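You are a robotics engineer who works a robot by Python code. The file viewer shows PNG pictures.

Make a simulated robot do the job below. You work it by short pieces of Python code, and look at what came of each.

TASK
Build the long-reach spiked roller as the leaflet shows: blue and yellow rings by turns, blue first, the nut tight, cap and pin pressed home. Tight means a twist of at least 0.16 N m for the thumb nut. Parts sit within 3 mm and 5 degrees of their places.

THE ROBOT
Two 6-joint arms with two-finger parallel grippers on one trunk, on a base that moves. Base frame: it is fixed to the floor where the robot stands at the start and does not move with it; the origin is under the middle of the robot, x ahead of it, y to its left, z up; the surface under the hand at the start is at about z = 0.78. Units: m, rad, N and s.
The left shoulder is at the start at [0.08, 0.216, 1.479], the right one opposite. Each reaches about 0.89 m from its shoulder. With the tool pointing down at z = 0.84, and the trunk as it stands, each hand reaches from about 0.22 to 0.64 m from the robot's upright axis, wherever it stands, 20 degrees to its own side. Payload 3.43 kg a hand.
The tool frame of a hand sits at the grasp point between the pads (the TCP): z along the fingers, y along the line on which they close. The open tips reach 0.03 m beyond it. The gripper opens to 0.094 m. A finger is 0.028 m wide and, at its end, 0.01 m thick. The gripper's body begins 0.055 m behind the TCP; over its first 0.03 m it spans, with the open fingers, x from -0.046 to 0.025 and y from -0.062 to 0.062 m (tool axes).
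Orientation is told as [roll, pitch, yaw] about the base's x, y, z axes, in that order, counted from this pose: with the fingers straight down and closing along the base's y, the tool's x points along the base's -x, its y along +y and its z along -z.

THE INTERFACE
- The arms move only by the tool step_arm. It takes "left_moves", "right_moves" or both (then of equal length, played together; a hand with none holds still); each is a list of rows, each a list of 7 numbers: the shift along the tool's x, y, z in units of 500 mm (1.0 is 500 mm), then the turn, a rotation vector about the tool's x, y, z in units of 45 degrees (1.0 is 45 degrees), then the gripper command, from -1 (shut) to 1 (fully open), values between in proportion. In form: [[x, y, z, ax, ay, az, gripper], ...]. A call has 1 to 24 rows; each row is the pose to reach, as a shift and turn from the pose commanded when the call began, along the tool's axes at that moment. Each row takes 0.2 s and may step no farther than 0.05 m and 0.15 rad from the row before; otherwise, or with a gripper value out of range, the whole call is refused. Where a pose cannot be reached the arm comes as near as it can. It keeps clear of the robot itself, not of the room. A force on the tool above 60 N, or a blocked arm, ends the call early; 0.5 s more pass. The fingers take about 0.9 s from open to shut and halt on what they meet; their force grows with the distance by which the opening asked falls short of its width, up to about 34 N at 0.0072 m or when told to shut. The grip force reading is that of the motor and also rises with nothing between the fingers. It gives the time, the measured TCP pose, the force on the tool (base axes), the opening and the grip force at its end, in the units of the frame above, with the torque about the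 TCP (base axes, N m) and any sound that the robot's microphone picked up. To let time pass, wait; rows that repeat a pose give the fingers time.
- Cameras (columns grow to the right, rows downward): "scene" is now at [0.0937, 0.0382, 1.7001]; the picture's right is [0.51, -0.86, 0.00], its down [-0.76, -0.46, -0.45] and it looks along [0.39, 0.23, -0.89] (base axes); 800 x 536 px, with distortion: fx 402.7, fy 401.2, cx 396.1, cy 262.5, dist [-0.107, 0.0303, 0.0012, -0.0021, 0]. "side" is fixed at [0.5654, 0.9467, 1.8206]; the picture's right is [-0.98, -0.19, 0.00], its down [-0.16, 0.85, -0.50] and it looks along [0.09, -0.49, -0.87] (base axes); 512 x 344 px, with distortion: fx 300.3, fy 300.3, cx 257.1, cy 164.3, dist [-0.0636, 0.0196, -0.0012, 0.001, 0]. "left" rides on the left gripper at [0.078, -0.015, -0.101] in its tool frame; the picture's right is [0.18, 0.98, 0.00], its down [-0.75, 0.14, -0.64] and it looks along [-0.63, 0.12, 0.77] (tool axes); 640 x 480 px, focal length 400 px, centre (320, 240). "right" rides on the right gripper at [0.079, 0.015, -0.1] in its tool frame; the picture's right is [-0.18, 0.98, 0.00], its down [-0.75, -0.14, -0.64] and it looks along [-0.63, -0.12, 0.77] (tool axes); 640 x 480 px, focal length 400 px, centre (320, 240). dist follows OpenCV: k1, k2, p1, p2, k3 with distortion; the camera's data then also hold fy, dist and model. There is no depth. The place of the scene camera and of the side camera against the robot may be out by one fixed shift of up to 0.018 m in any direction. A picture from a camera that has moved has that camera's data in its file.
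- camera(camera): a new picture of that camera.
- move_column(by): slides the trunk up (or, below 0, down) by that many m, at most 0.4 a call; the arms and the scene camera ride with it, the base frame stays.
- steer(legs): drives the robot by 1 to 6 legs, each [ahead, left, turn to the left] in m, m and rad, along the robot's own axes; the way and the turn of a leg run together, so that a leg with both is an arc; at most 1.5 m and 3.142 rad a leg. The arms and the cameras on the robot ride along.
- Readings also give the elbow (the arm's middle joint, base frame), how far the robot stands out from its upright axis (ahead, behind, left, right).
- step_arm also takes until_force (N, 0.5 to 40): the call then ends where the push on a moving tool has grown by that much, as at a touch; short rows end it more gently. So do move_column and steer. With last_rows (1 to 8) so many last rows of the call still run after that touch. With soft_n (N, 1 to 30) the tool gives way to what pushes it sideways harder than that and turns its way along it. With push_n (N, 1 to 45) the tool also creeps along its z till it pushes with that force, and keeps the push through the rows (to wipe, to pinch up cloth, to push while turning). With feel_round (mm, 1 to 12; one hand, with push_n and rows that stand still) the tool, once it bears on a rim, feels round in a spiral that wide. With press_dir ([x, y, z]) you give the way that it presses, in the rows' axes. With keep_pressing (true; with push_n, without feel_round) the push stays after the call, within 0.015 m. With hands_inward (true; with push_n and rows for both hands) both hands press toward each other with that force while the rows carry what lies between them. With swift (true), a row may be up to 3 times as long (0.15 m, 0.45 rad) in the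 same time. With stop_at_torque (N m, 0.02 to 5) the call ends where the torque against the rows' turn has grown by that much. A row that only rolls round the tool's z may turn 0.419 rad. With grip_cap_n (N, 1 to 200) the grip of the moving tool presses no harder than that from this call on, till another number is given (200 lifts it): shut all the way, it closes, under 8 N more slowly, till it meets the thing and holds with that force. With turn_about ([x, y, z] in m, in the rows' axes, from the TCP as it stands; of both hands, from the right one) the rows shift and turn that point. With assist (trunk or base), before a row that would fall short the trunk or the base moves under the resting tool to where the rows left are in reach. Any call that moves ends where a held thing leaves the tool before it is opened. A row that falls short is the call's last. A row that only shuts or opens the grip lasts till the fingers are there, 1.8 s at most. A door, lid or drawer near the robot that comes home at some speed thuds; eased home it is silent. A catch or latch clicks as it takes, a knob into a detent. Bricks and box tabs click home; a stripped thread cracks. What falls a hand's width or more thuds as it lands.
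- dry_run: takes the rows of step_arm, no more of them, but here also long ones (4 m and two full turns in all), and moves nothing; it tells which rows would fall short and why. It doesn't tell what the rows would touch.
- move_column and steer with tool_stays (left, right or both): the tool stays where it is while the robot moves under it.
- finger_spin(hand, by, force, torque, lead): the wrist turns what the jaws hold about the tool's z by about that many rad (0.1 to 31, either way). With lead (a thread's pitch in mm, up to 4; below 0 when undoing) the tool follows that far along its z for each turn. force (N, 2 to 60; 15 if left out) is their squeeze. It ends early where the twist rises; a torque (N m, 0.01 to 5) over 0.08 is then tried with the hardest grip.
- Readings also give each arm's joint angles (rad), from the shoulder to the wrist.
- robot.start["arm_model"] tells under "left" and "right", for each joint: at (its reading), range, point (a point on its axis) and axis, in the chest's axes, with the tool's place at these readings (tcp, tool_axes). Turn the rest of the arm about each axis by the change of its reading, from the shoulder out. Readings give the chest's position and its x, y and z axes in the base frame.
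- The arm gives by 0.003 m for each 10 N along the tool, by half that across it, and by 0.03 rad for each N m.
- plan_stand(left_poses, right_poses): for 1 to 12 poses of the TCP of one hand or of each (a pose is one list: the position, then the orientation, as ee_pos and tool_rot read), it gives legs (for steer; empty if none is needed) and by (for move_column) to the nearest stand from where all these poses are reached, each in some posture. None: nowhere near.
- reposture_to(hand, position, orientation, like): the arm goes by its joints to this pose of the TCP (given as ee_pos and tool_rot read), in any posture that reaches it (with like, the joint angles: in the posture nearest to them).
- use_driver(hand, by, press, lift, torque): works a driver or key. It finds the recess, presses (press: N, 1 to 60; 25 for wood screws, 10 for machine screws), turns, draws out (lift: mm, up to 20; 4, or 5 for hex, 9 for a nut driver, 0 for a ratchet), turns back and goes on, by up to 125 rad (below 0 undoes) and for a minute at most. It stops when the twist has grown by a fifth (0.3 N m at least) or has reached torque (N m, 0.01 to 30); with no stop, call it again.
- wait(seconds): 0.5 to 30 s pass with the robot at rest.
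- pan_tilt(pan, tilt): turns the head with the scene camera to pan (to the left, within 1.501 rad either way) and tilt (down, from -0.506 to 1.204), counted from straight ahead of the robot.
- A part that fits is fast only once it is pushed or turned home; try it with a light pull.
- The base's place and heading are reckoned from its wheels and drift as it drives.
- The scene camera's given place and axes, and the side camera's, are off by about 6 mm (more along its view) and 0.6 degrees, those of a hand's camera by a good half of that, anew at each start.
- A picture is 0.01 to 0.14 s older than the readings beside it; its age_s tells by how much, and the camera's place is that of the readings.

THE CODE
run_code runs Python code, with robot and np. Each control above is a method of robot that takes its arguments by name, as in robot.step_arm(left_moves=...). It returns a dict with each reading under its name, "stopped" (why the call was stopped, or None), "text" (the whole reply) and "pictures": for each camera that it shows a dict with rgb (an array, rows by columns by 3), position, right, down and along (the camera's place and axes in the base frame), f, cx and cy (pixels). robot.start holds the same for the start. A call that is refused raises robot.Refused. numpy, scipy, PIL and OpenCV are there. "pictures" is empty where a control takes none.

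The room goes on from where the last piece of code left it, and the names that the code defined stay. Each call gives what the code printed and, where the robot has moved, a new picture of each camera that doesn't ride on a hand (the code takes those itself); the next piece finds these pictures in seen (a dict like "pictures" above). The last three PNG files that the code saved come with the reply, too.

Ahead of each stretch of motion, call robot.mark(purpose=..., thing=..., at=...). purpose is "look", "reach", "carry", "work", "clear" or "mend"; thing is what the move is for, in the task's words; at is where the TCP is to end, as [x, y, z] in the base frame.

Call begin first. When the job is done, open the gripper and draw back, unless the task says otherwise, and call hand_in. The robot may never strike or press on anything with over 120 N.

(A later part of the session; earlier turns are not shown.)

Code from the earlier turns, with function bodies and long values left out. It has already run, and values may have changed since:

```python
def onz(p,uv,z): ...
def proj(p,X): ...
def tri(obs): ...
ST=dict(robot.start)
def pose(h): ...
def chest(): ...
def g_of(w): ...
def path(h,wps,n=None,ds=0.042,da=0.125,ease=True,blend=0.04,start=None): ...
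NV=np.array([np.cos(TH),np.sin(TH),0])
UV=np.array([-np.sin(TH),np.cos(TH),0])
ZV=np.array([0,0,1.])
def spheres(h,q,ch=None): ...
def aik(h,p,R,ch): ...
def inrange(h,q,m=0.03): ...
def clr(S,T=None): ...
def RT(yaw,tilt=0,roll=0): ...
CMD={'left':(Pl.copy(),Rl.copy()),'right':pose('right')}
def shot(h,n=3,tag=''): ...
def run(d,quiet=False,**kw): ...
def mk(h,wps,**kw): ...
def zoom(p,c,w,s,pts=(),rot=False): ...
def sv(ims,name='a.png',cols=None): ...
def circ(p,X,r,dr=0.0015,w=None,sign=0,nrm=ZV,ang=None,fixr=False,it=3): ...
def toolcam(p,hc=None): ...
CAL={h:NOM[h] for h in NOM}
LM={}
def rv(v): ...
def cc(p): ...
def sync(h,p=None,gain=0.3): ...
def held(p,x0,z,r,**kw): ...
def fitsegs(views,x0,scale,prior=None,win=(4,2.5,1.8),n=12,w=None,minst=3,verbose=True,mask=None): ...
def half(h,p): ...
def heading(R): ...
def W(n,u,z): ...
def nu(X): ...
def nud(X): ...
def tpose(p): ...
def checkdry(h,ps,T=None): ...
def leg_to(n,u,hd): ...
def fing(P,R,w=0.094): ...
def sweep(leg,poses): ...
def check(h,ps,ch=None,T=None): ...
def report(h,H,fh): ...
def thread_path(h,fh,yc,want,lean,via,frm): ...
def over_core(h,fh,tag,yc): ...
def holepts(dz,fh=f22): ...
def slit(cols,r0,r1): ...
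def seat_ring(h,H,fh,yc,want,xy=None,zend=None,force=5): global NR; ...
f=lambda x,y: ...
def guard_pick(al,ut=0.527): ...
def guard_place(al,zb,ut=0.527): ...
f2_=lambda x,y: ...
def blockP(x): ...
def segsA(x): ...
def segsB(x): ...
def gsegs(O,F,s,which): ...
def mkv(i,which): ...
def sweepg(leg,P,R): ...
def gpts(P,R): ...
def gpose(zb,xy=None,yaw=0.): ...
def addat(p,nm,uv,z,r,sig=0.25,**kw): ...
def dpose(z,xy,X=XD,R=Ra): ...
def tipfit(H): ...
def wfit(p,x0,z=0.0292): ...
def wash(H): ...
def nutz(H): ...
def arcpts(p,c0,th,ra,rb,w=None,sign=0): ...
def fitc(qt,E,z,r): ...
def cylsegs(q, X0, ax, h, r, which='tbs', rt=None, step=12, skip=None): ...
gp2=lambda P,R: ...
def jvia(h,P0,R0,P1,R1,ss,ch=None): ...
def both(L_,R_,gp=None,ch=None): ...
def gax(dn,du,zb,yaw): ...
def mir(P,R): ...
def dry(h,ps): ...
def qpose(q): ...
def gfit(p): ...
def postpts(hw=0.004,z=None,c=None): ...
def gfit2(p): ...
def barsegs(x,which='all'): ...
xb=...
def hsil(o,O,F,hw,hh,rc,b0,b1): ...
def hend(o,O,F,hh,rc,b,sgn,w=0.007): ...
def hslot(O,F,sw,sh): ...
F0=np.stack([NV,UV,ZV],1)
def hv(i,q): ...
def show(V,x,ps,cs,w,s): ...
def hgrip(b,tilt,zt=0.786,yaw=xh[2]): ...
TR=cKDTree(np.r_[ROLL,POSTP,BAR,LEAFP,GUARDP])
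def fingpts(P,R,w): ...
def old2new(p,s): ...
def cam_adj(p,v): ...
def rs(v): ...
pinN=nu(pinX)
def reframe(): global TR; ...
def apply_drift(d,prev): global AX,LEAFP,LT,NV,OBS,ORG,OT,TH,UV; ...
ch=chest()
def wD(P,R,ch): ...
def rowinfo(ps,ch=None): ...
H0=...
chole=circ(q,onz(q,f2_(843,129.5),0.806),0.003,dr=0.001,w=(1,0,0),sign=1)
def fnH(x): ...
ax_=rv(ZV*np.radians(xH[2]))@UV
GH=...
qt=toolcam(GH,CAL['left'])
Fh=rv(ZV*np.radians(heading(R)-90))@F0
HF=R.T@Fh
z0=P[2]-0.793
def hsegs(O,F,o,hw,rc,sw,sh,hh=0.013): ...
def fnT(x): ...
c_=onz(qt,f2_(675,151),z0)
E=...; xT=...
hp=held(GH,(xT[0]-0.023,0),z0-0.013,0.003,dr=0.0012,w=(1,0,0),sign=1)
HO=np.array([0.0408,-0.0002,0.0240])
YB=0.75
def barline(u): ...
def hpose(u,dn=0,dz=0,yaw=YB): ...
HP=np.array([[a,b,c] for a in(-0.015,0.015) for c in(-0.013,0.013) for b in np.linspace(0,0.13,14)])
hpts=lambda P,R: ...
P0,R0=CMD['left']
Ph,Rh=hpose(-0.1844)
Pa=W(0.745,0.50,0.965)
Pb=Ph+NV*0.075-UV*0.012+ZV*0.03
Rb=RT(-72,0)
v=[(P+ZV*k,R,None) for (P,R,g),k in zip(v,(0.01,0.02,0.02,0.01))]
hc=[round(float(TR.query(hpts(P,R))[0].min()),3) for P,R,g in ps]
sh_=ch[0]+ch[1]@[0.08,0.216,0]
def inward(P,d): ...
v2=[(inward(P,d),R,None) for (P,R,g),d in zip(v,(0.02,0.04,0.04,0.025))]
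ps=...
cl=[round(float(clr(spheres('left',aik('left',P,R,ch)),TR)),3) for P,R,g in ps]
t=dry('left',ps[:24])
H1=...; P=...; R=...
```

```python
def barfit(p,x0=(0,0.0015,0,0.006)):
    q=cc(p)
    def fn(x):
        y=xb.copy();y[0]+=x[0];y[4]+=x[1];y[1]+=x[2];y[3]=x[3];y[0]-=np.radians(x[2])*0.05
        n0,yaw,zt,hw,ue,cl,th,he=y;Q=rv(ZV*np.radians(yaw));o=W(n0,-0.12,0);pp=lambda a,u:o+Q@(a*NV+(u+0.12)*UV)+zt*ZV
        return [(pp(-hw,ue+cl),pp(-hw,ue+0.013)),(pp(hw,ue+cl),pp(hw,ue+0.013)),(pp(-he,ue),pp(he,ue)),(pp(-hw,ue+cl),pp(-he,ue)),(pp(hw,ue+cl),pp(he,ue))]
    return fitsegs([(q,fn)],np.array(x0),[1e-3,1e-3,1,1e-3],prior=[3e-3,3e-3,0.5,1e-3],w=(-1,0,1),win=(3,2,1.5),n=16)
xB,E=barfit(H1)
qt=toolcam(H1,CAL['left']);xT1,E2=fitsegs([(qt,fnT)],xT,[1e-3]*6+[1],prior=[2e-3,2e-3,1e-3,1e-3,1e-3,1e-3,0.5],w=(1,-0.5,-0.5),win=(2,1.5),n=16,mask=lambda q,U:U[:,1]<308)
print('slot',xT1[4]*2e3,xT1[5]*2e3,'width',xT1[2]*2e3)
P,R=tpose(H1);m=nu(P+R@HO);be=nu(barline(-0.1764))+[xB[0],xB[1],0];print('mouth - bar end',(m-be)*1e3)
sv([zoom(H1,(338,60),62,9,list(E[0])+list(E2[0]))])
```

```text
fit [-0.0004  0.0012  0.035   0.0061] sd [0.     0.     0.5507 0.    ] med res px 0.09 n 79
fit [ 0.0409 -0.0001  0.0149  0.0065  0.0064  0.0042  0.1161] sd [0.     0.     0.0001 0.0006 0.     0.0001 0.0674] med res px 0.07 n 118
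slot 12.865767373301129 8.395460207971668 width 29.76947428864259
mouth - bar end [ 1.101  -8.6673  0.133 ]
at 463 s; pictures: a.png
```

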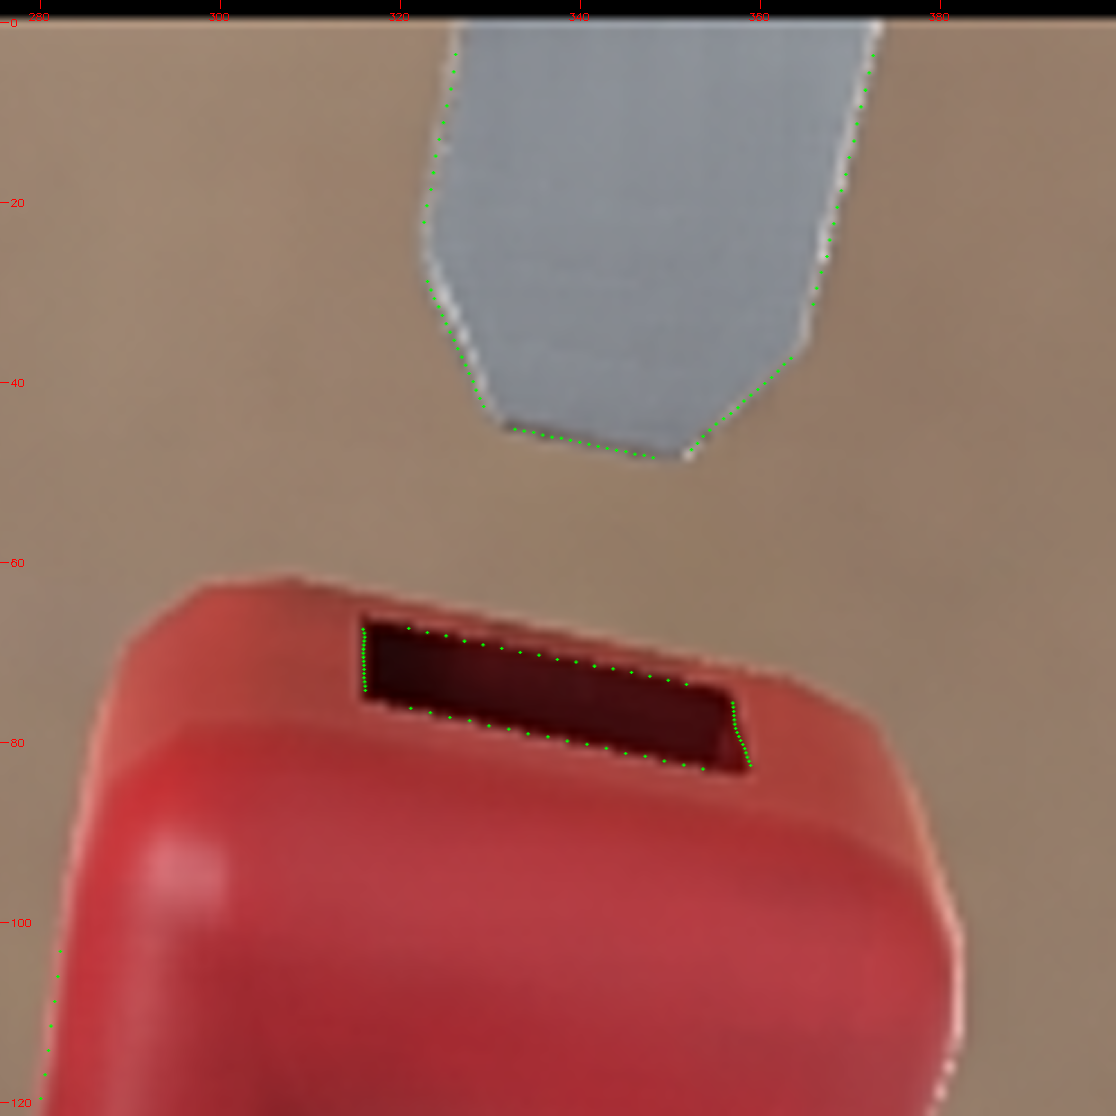

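```python
sync('left',H1,gain=0.5)
dnB=xB[0];duB=xB[1];dzB=-0.0003
us=[-0.181,-0.178,-0.176,-0.1745,-0.173,-0.171,-0.168,-0.164,-0.16]
r=run({'left':[(*hpose(u+duB,dnB,dzB),-1.) for u in us]},until_force=4)
H2_=shot('left',6,'handle entering');P,R=tpose(H2_);m=nu(P+R@HO);print('mouth',m,'- bar line',(m-nu(barline(m[1]))-[dnB,0,0])*1e3,'depth',(m[1]+0.1764-duB)*1e3)
sv([zoom(H2_,(338,60),62,9)])
```

```text
t 465.3 stopped: None
  left [0.4994, -0.0618, 0.9313] [ -0.2   0.  -73.1] F [-0.4, -1.4, -2.5] T [-0.04, 0.0, 0.03] open 0.0291 ff 33.5
  >> ["left joints allow a turn about the tool's z of: [2.618, -3.316]", 'stops so far: 1']
mouth [ 0.4725 -0.1596  0.9074] - bar line [ 0.5143  0.     -0.9168] depth 15.581728139224591
at 465 s; pictures: scene, side, a.png
```

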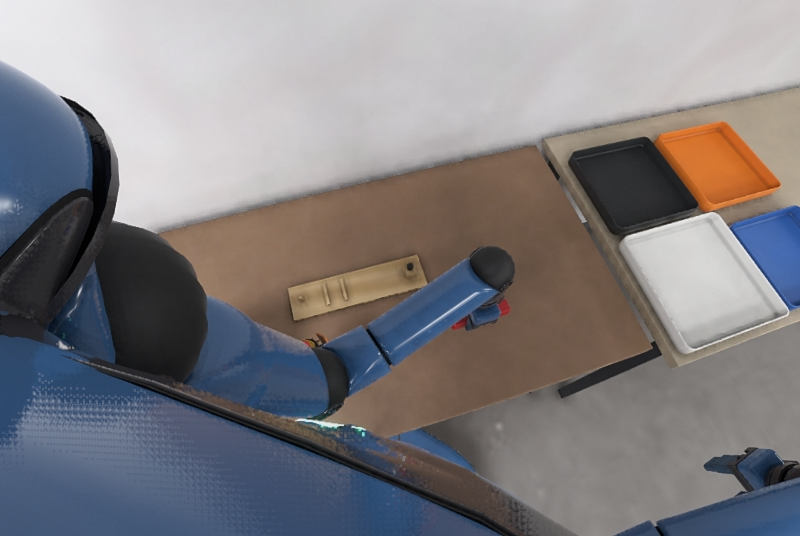

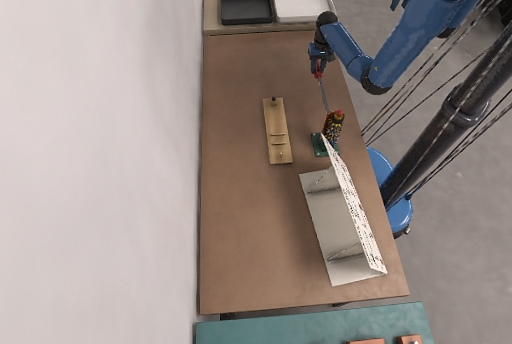

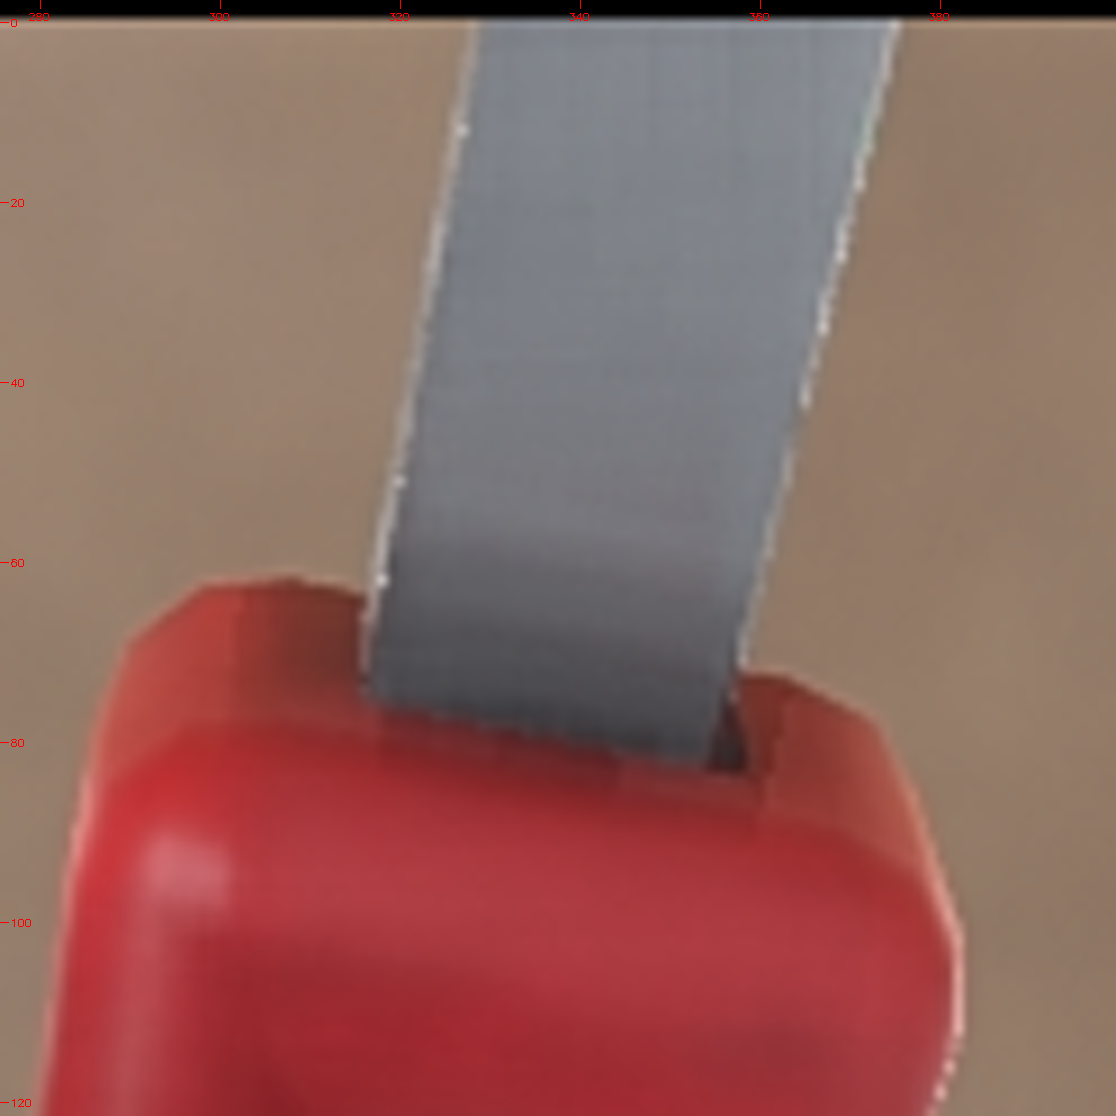

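```python
import inspect
print(dnB,duB,dzB,HO,HF)
print(LM)
P,R=pose('left');print(nu(P),heading(R),CMD['left'])
```

```text
-0.0003858539642190672 0.0012345022442487323 -0.0003 [ 0.0408 -0.0002  0.024 ] [[-0.     -1.      0.0005]
 [-1.      0.      0.0012]
 [-0.0012 -0.0005 -1.    ]]
{'blk1': array([0.7314, 0.177 , 0.7899]), 'nut': array([0.6424, 0.1462, 0.8001]), 'w1': array([0.6124, 0.2536, 0.7887]), 'w2': array([0.6068, 0.2039, 0.7888]), 'tip': array([0.4057, 0.2483, 1.0207]), 'sA': array([0.4361, 0.2786, 0.791 ]), 'sB': array([0.3633, 0.2565, 0.7916]), 'blk2': array([ 0.3695, -0.0297,  0.7909]), 'Y5': array([0.6989, 0.3333, 0.7937]), 'B2': array([0.6759, 0.4546, 0.7943]), 'Y4': array([0.7832, 0.4673, 0.7938]), 'Y3': array([0.6341, 0.5568, 0.7939]), 'Y2': array([0.7308, 0.5858, 0.7941]), 'sC': array([0.4635, 0.1876, 0.7905]), 'Y1': array([0.7118, 0.6787, 0.7939]), 'B1': array([0.6694, 0.7825, 0.7938]), 'B4': array([0.5222, 0.8186, 0.794 ]), 'B3': array([0.554 , 0.4625, 0.794 ]), 'post': array([0.4205, 0.1987, 0.9545]), 'sD': array([0.3909, 0.1653, 0.7912]), 'bh': array([0.4759, 0.0145, 0.912 ]), 'cap': array([0.5881, 0.2833, 0.8034])}
[ 0.4734 -0.2003  0.9313] -89.10775050291836 (array([ 0.4985, -0.0613,  0.932 ]), array([[-0.2891,  0.9573,  0.001 ],
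       [ 0.9573,  0.2891,  0.0009],
       [ 0.0005,  0.0012, -1.    ]]))
at 465 s; pictures: none, as the robot has not moved
```

```python
p=shot('left',3,'h3');sv(p['rgb'],'a.png')
s=robot.camera(camera='scene')['pictures']['scene'];sv(s['rgb'],'b.png')
print(nu(LM['bh']), nu(tpose(p)[0]), nu(CMD['left'][0]), nu(hpose(-0.16+duB,dnB,dzB)[0]))
```

```text
[ 0.472  -0.1205  0.912 ] [ 0.4734 -0.2004  0.9314] [ 0.4727 -0.1996  0.932 ] [ 0.4727 -0.1996  0.932 ]
at 465 s; pictures: a.png, b.png
```

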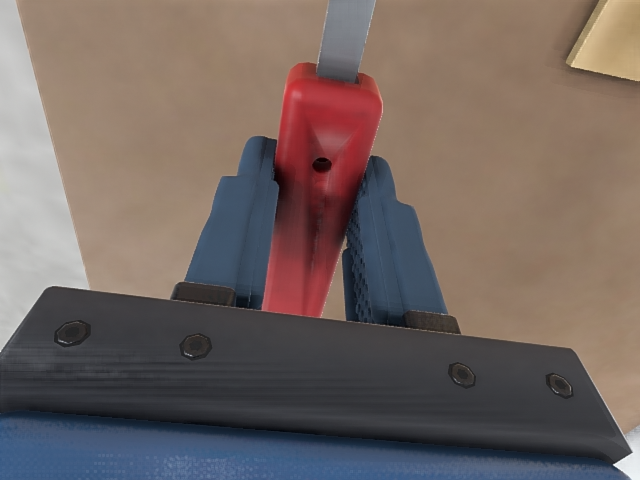

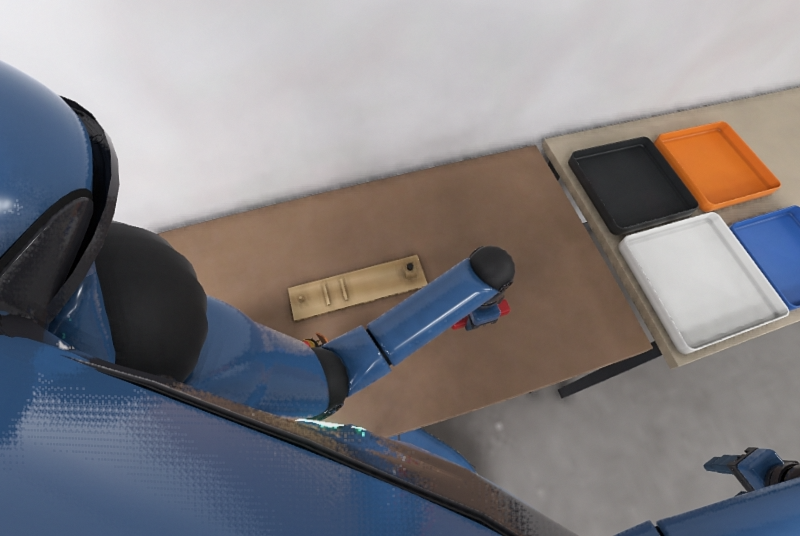

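```python
print(nud(np.array(ST['left_wrist_force'])))
dn2=dnB-0.0003;dz2=dzB-0.0008
us=np.linspace(-0.156,-0.1,13)
ps=[(*hpose(u+duB,dnB+(dn2-dnB)*min(1,(i+1)/2),dzB+(dz2-dzB)*min(1,(i+1)/2)),-1.) for i,u in enumerate(us)]
dry('left',ps)
robot.mark(purpose='work',thing='handle',at=[float(x) for x in ps[-1][0]])
r=run({'left':ps},until_force=7)
print(nud(np.array(ST['left_wrist_force'])))
p=shot('left',3,'h4');P,R=tpose(p);print(nu(P+R@HO))
sv(p['rgb'],'a.png')
```

```text
[-0.7716 -1.2348 -2.5   ]
t 468.3 stopped: None
  left [0.4818, -0.0051, 0.9321] [ -0.1   0.1 -73.2] F [-0.2, -0.8, -1.0] T [0.03, 0.04, 0.01] open 0.0291 ff 34.2
  >> ["left joints allow a turn about the tool's z of: [2.618, -3.316]", 'stops so far: 1']
[-0.4135 -0.7135 -1.    ]
[ 0.471  -0.0998  0.908 ]
at 468 s; pictures: scene, side, a.png
```

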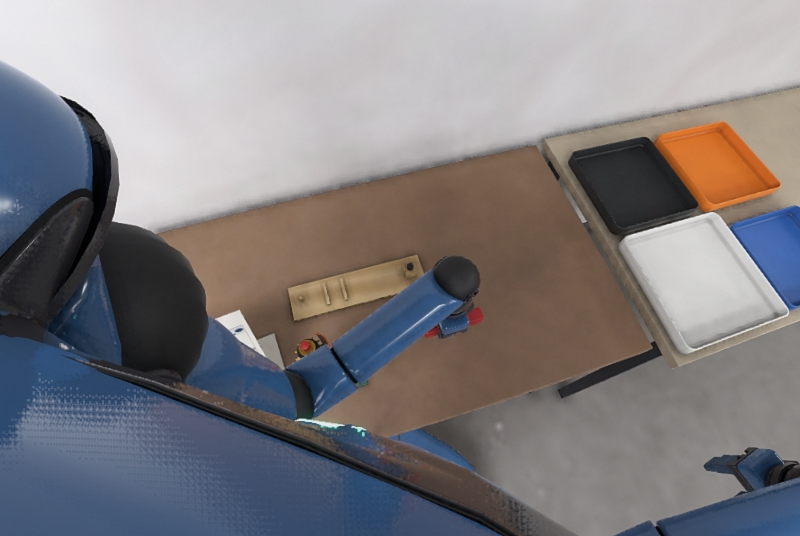

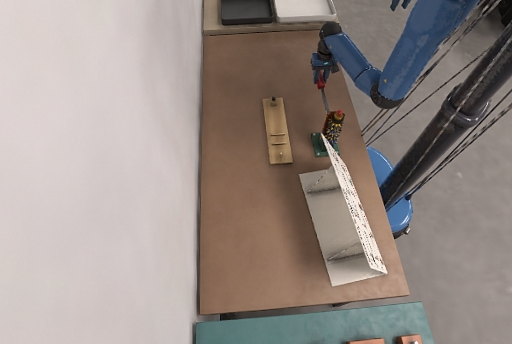

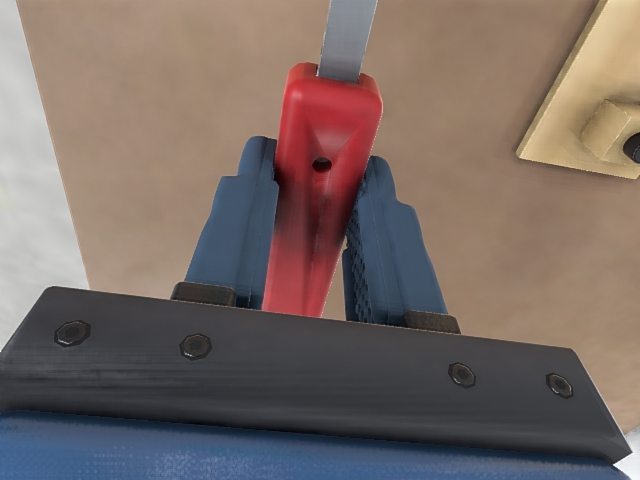

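```python
pA=p
ps=[(*hpose(u+duB,dn2,dz2),-1.) for u in np.arange(-0.0985,-0.0919,0.001)]
r=run({'left':ps},until_force=4)
print(nud(np.array(ST['left_wrist_force'])))
p=shot('left',3,'h5');P,R=tpose(p);print(nu(P+R@HO))
sv([zoom(pA,(322,163),25,12),zoom(p,(322,163),25,12)],'a.png')
sv(p['rgb'],'b.png')
```

```text
t 470.2 stopped: stopped in row 7 (left hand): the force on the tool changed by as much as was asked; the commanded pose now lies on the row's line, as far along as the tool got
  left [0.4794, -0.0009, 0.9295] [ -0.1   0.1 -73.2] F [-0.3, -1.3, -0.1] T [0.04, -0.05, 0.02] open 0.0291 ff 33.9
  >> ["left joints allow a turn about the tool's z of: [2.618, -3.316]", 'stops so far: 1', "stopped in row 7 (left hand): the force on the tool changed by as much as was asked; the commanded pose now lies on the row's line, as far along as the tool got"]
[-0.6478 -1.1663 -0.1   ]
[ 0.4715 -0.0954  0.9067]
at 470 s; pictures: scene, side, a.png, b.png
```

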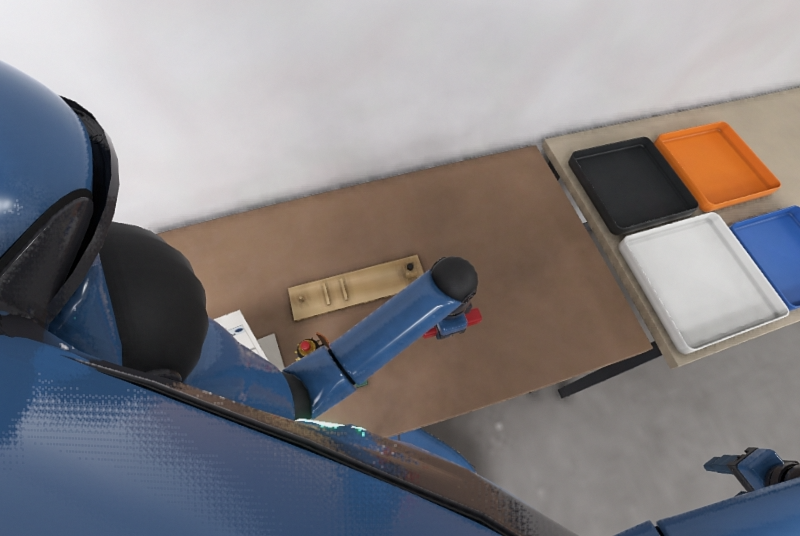

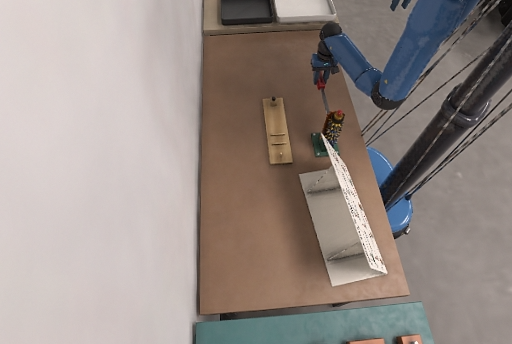

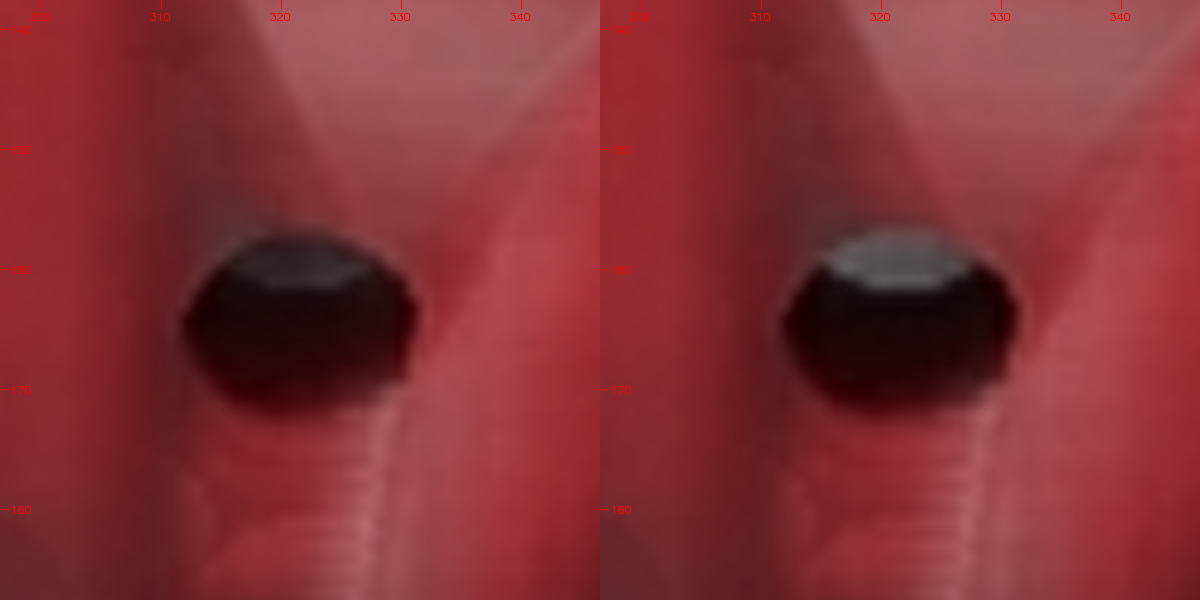

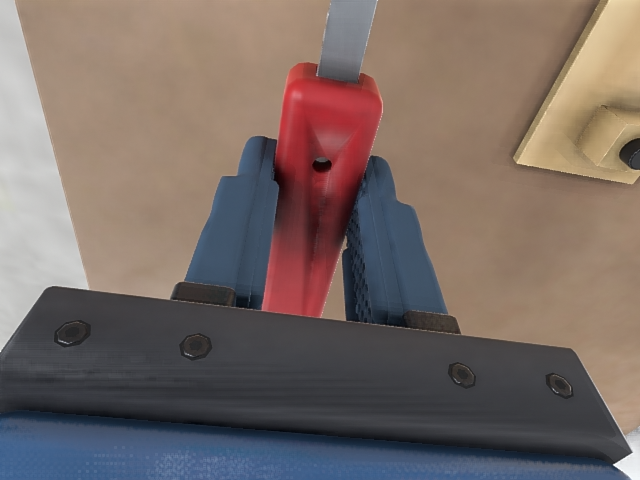

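```python
pB=p
q=cc(pB);print(proj(q,pinN), nu(pinN))
sv([zoom(pB,(600,145),45,7,[proj(q,pinN)]),zoom(pA,(600,145),45,7,[proj(cc(pA),pinN)])],'a.png')
```

```text
[436.6357 336.9954] [ 0.6113 -0.3111  0.8254]
at 470 s; pictures: a.png
```

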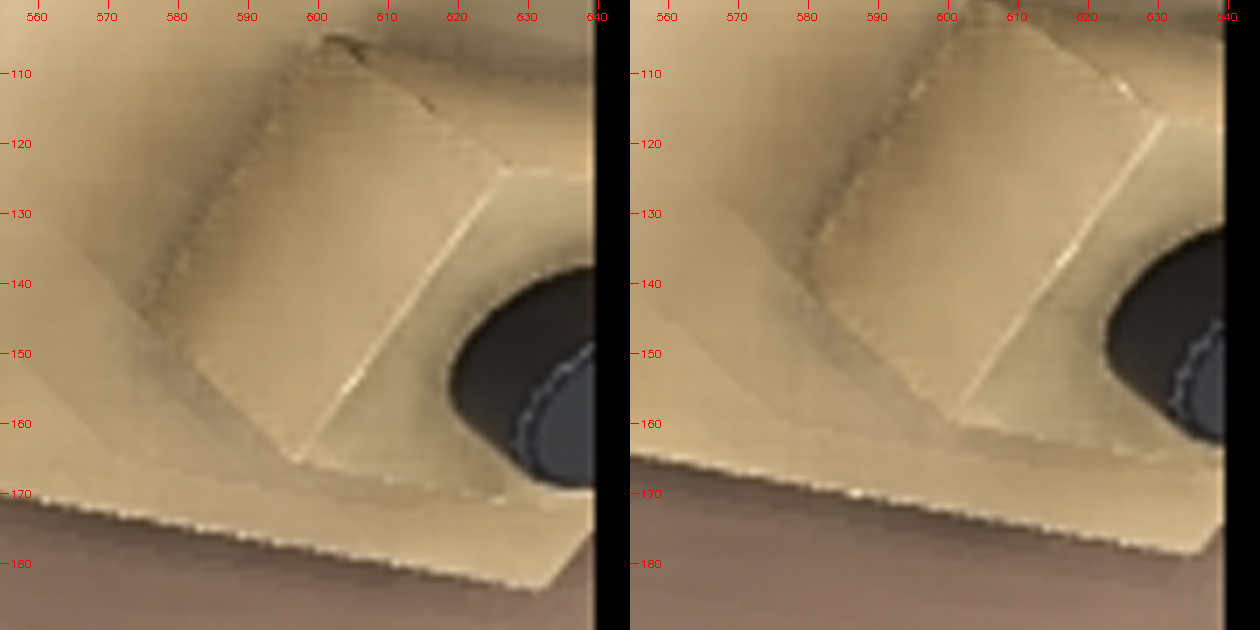

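```python
Xp=W(*pinN);q=cc(pB);print(proj(q,Xp))
for z in (0.82,0.825,0.83): print(z,nu(onz(q,(641,158),z)))
s=seen['scene'];print(proj(s,Xp))
qt=toolcam(pB,CAL['left'])
for z in (0.0104,0.011,0.012):
    c=circ(qt,np.array([0.0172,0,z]),0.003,dr=0.001,ang=np.r_[0:360:8]);P,R=tpose(pB);print(z,c['X'],c['r'],c['res'],nu(P+R@c['X']))
sv([zoom(s,proj(s,Xp),25,12,[proj(s,Xp)]),zoom(pB,c['uv'],25,12,c['E'])],'a.png')
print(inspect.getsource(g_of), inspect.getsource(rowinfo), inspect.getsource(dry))
```

```text
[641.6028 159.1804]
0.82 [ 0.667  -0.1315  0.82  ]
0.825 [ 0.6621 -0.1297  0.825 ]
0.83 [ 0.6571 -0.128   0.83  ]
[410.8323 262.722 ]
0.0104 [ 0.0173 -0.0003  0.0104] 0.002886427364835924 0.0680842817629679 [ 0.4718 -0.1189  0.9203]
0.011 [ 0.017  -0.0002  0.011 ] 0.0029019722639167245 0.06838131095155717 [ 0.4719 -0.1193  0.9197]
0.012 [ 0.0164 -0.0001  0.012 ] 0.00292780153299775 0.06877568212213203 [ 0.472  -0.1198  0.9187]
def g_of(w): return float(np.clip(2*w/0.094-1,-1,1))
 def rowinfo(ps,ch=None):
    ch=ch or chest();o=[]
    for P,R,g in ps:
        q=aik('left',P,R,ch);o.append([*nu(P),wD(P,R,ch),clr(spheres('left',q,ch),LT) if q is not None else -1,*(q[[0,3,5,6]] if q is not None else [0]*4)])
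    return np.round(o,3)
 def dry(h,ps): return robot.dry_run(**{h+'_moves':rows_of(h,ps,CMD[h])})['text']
at 470 s; pictures: a.png
```

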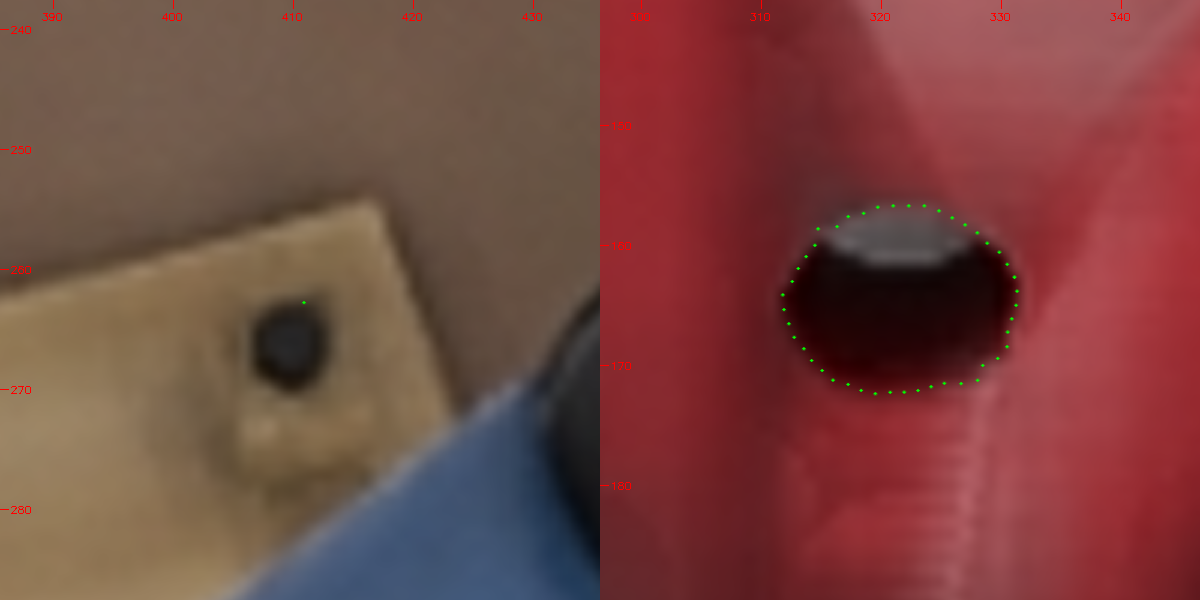

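```python
HOLE=tpose(pB)[0]+tpose(pB)[1]@np.array([0.017,-0.0002,0.011])
P0,R0=CMD['left'];Rp=RT(-89)
pre=W(0.6625,-0.130,0.885)
g=g_of(0.042)
up=P0+ZV*0.045
ps=[(P0,R0,g)]+mk('left',[(up,R0,g),(W(0.56,-0.133,0.975),Rp,g),(W(0.655,-0.130,0.93),Rp,g_of(0.034)),(pre,Rp,g_of(0.034))],blend=0.02)
ps=[ps[0]]+[(a,b,min(max(c,g_of(0.034)),g) if i>4 else g) for i,(a,b,c) in enumerate(ps[1:])]
ch=chest()
for P,R,gg in ps:
    q=aik('left',P,R,ch);print(nu(P).round(3),round(gg,2),None if q is None else (round(clr(spheres('left',q,ch),TR),3),q.round(2)))
print(dry('left',ps))
```

```text
[ 0.471 -0.136  0.93 ] -0.11 (np.float64(0.07), array([-0.38, -0.1 ,  0.  ,  1.77,  0.  , -1.67, -0.37]))
[ 0.471 -0.136  0.951] -0.11 (np.float64(0.082), array([-0.38, -0.1 ,  0.  ,  1.84,  0.  , -1.74, -0.37]))
[ 0.485 -0.136  0.974] -0.11 (np.float64(0.082), array([-0.34, -0.08,  0.  ,  1.89,  0.  , -1.81, -0.41]))
[ 0.521 -0.134  0.975] -0.11 (np.float64(0.076), array([-0.24, -0.04,  0.  ,  1.85,  0.  , -1.81, -0.5 ]))
[ 0.557 -0.133  0.973] -0.11 (np.float64(0.07), array([-0.15,  0.01,  0.  ,  1.79, -0.  , -1.8 , -0.59]))
[ 0.591 -0.132  0.96 ] -0.11 (np.float64(0.066), array([-0.08,  0.06,  0.  ,  1.7 , -0.  , -1.75, -0.67]))
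[ 0.624 -0.131  0.945] -0.22 (np.float64(0.064), array([-0.01,  0.12,  0.  ,  1.58, -0.  , -1.69, -0.73]))
[ 0.652 -0.13   0.926] -0.28 (np.float64(0.065), array([ 0.04,  0.17,  0.  ,  1.45,  0.  , -1.62, -0.78]))
[ 0.66  -0.13   0.899] -0.28 (np.float64(0.065), array([ 0.05,  0.2 ,  0.  ,  1.33,  0.  , -1.53, -0.8 ]))
[ 0.663 -0.13   0.885] -0.28 (np.float64(0.066), array([ 0.06,  0.21,  0.  ,  1.26,  0.  , -1.48, -0.8 ]))
every row is in reach
at 470 s; pictures: scene, side
```

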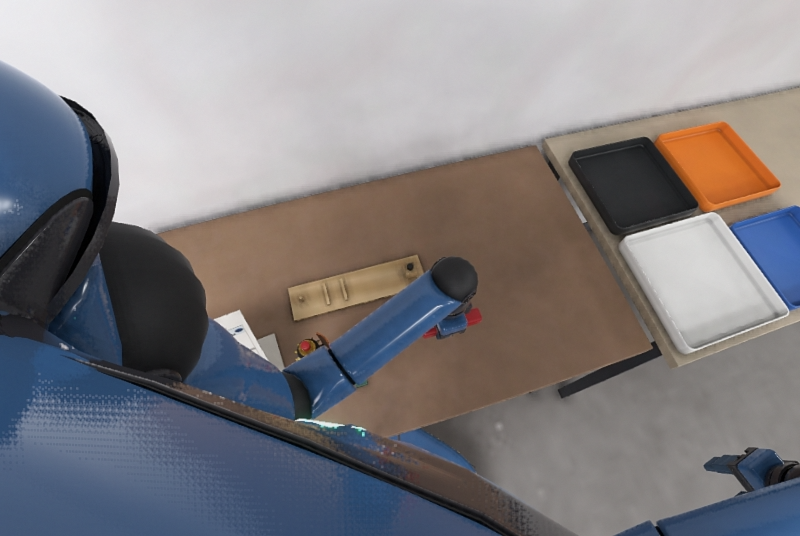

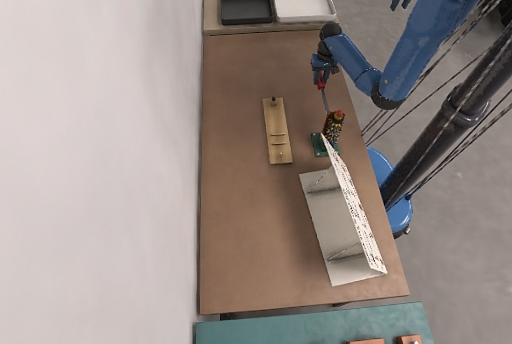

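```python
robot.mark(purpose='clear',thing='handle',at=[float(x) for x in up])
run({'left':ps[:1]})
robot.mark(purpose='reach',thing='pin',at=[float(x) for x in W(0.6625,-0.130,0.8475)])
run({'left':ps[1:]})
p1=shot('left',4,'pin1');q=cc(p1);print(proj(q,Xp))
sv(p1['rgb'],'a.png');sv(zoom(p1,proj(q,Xp),50,9,[proj(q,Xp)]),'b.png')
```

```text
t 471.1 stopped: None
  left [0.479, -0.0008, 0.93] [ -0.1   0.1 -73.2] F [-0.3, -0.1, -0.5] T [0.01, -0.03, 0.0] open 0.0419 ff 0.0
  >> ["left joints allow a turn about the tool's z of: [2.618, -3.316]", 'stops so far: 1']
t 473.4 stopped: None
  left [0.6624, 0.0588, 0.8863] [  0.1  -0.3 -72.9] F [-0.4, 0.3, 0.3] T [-0.02, -0.04, 0.02] open 0.0342 ff 0.0
  >> ["left joints allow a turn about the tool's z of: [2.094, -3.665]", 'stops so far: 1']
[311.0918 140.2886]
at 473 s; pictures: scene, side, a.png, b.png
```

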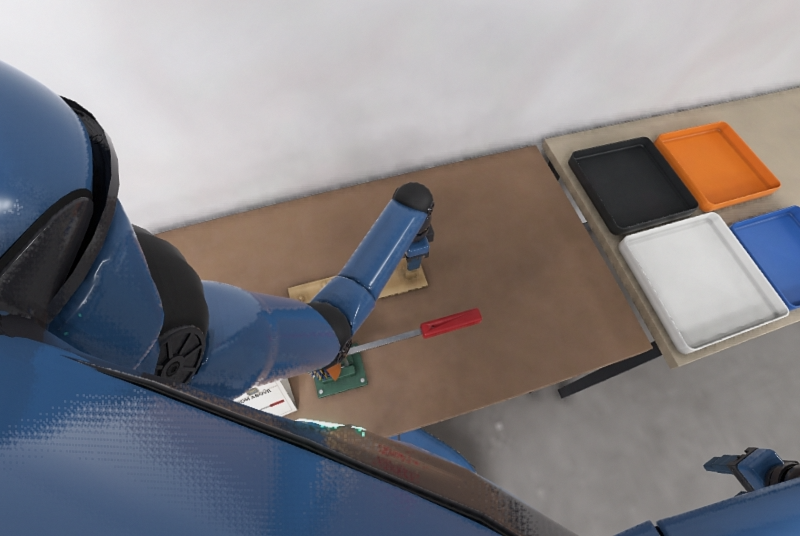

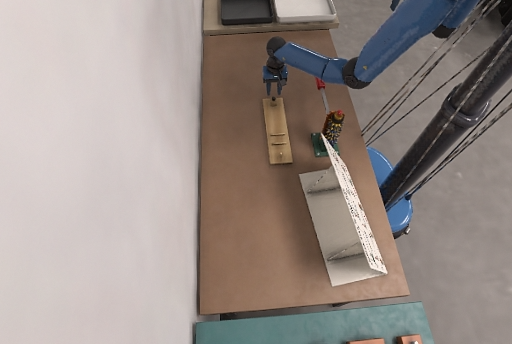

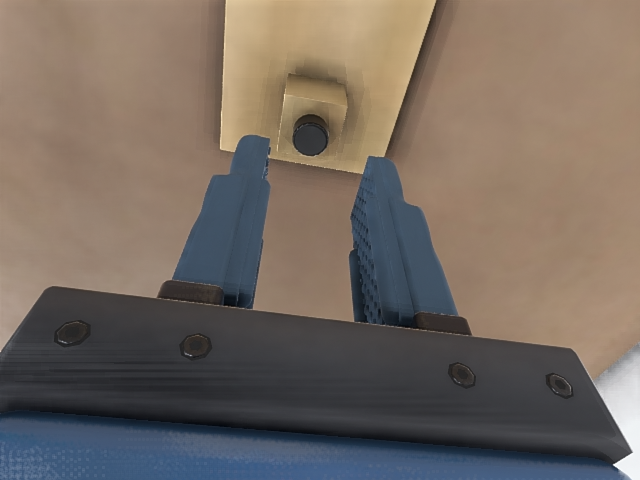

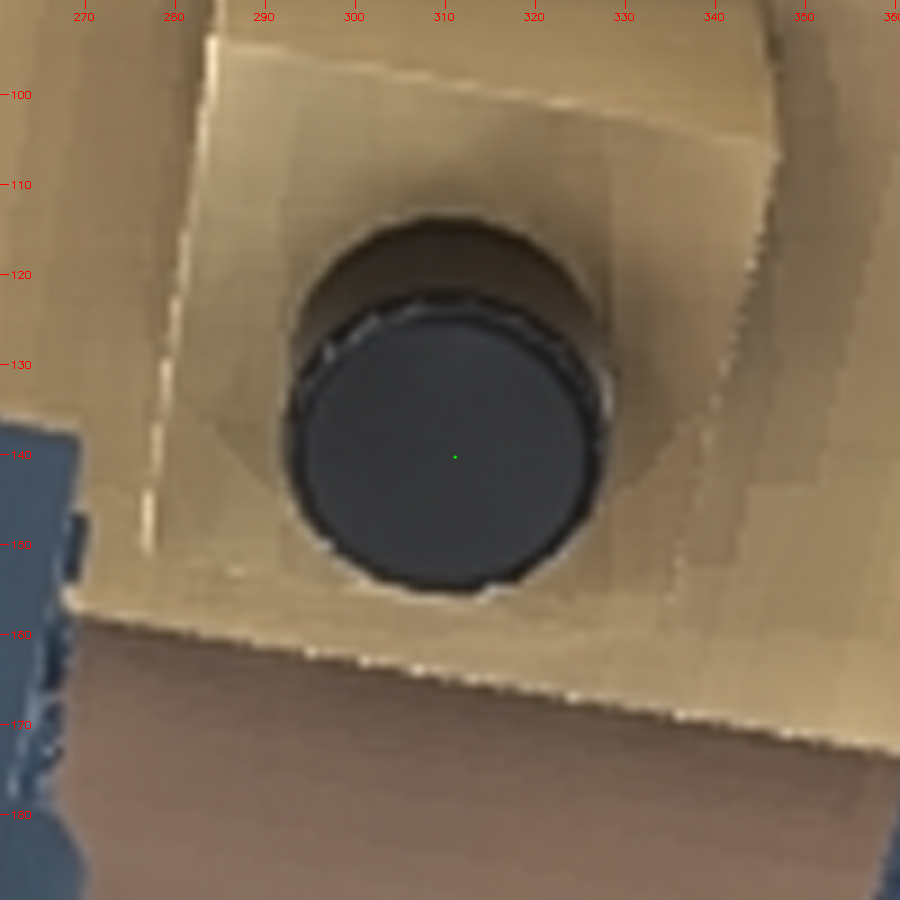

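```python
q1,qB,qA=cc(p1),cc(pB),cc(pA)
for o in ([(q1,(284.3,94.3)),(qB,(627.3,123.7)),(qA,(630.7,116.5))],[(q1,(277,151)),(qB,(596.7,165.3)),(qA,(600.8,159))]):
    X,e=tri(o);print(nu(X),np.round(e,5))
def mkf(q,which,skip=None):
    return lambda v:cylsegs(q,np.array(v[:3]),ZV,v[3],v[4],which=which,skip=skip)
x0=[*(Xp-ZV*0.009),0.009,0.008]
x,E=fitsegs([(q1,mkf(q1,'tb')),(qB,mkf(qB,'tb')),(qA,mkf(qA,'tb'))],x0,[1e-3]*5,n=3,minst=2)
print(nu(x[:3]),x[3:])
sv([zoom(p1,(310,135),30,10,E[0]),zoom(pB,(625,153),30,10,E[1])],'a.png')
```

```text
[ 0.648  -0.116   0.8159] [0.0001 0.0005 0.0004]
[ 0.6486 -0.1433  0.8156] [0.0003 0.0005 0.0002]
fit [0.661  0.0583 0.8167 0.0095 0.0077] sd [0.0001 0.0001 0.0002 0.0005 0.0001] med res px 0.15 n 140
[ 0.6619 -0.1295  0.8167] [0.0095 0.0077]
at 473 s; pictures: a.png
```

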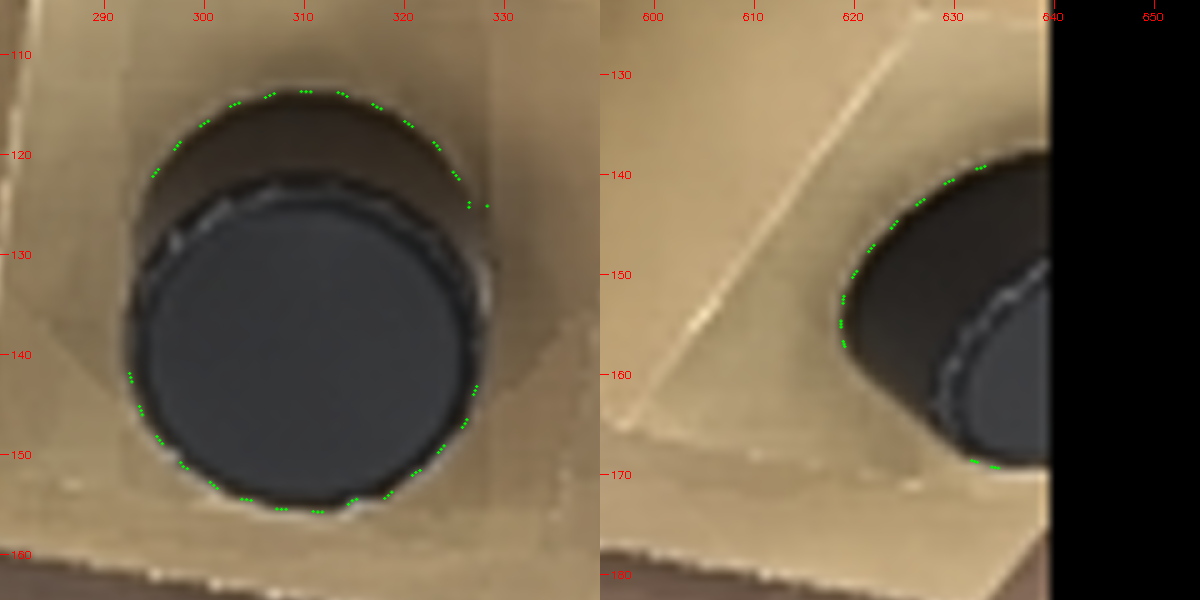

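```python
PINB=np.array(x[:3]);PINB[2]=0.816
print(nu(tpose(p1)[0]),nu(CMD['left'][0]))
half('left',p1)
Pg=PINB+ZV*0.0317
ps=mk('left',[(Pg+ZV*0.012,Rp,g_of(0.028)),(Pg,Rp,g_of(0.026))],ds=0.012,blend=0.004)
robot.mark(purpose='reach',thing='pin',at=[float(v) for v in Pg])
run({'left':ps},until_force=4)
p2=shot('left',4,'pin2');q2=cc(p2);P,R=tpose(p2);print(nu(P),R.T@(PINB-P))
x2,E=fitsegs([(q1,mkf(q1,'tb')),(q2,mkf(q2,'tb'))],x,[1e-3]*5,n=3,minst=2);print(nu(x2[:3]),R.T@(x2[:3]-P))
sv(zoom(p2,proj(q2,PINB),80,6,E[1]),'a.png')
```

```text
[ 0.6637 -0.13    0.8868] [ 0.6625 -0.13    0.885 ]
t 475.6 stopped: None
  left [0.661, 0.0586, 0.8493] [  0.1  -0.2 -72.9] F [0.5, 0.0, -0.1] T [0.02, 0.0, -0.01] open 0.026 ff 0.0
  >> ["left joints allow a turn about the tool's z of: [2.094, -3.665]", 'stops so far: 1']
[ 0.6619 -0.1291  0.8493] [-0.0003 -0.      0.0333]
fit [0.661  0.0584 0.8168 0.0098 0.0077] sd [0.0001 0.0002 0.0005 0.0003 0.0001] med res px 0.12 n 161
[ 0.6619 -0.1294  0.8168] [-0.0002 -0.      0.0325]
at 476 s; pictures: scene, side, a.png
```

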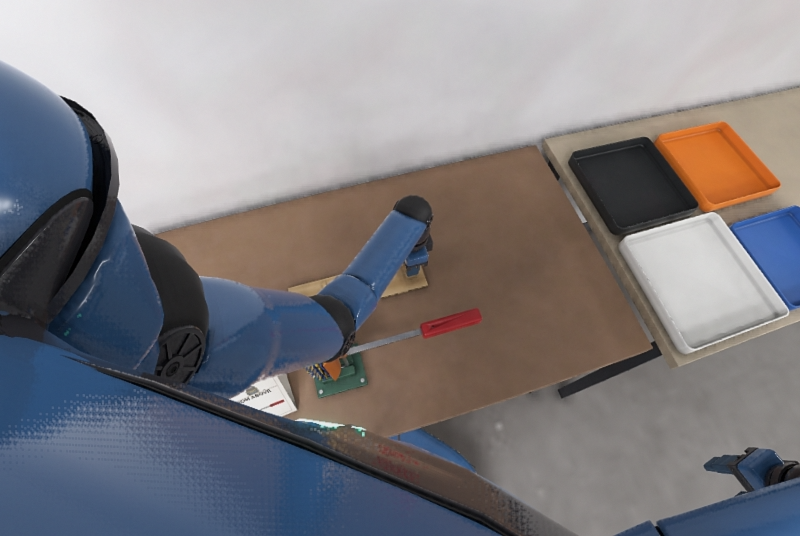

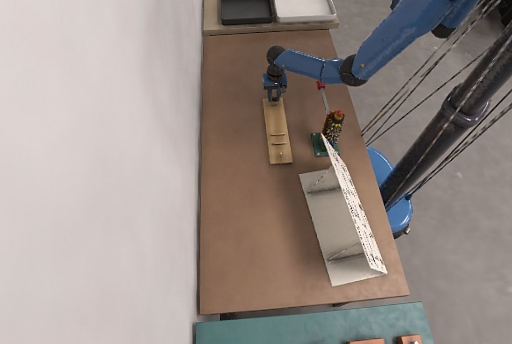

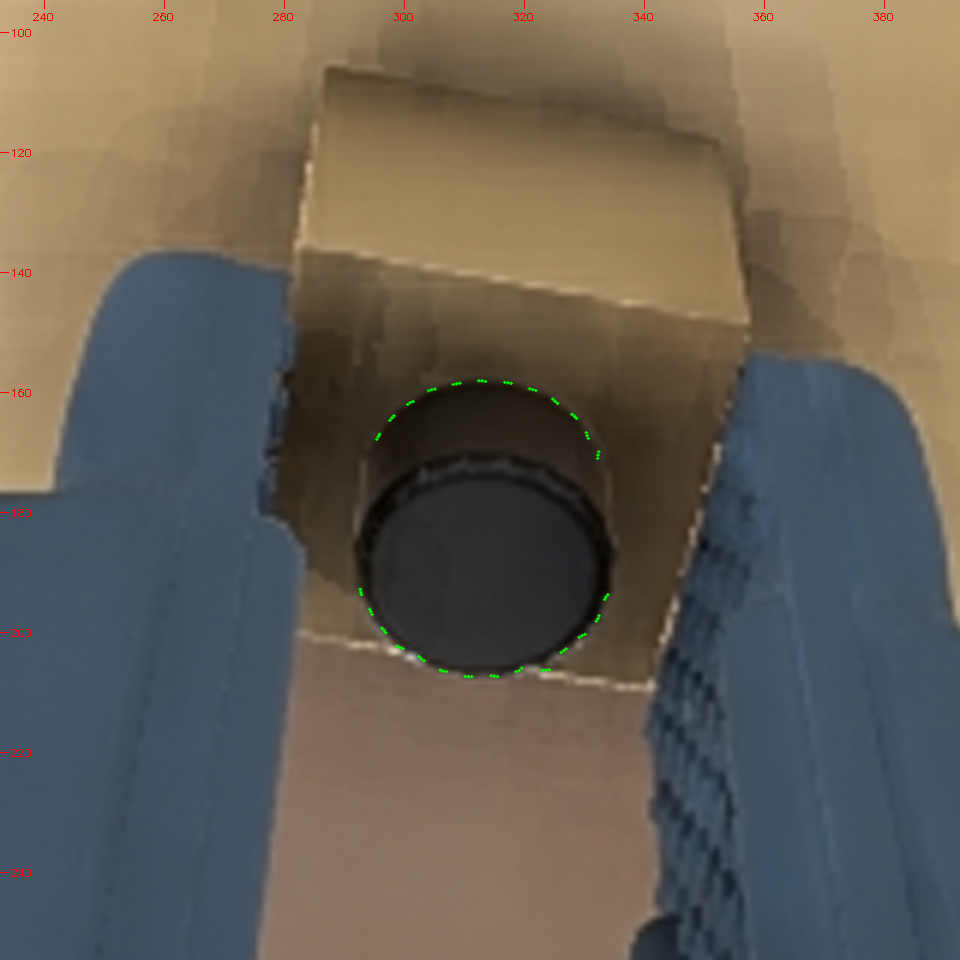

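```python
P0,R0=CMD['left'];P1=P0-ZV*0.0014
run({'left':[(P1,R0,g_of(0.02)),(P1,R0,-1.)]},grip_cap_n=34)
p3=shot('left',4,'pin3');q3=cc(p3);P,R=tpose(p3);print(nu(P),R.T@(PINB-P))
sv(zoom(p3,proj(q3,PINB),80,6),'a.png')
```

```text
t 476.3 stopped: None
  left [0.66, 0.0578, 0.8488] [  0.1  -0.2 -72.9] F [-0.8, -0.1, 0.3] T [0.01, -0.02, 0.02] open 0.0146 ff 34.4
  >> ["left joints allow a turn about the tool's z of: [2.094, -3.665]", 'stops so far: 1']
[ 0.6615 -0.1297  0.8482] [0.0002 0.0004 0.0322]
at 476 s; pictures: scene, side, a.png
```

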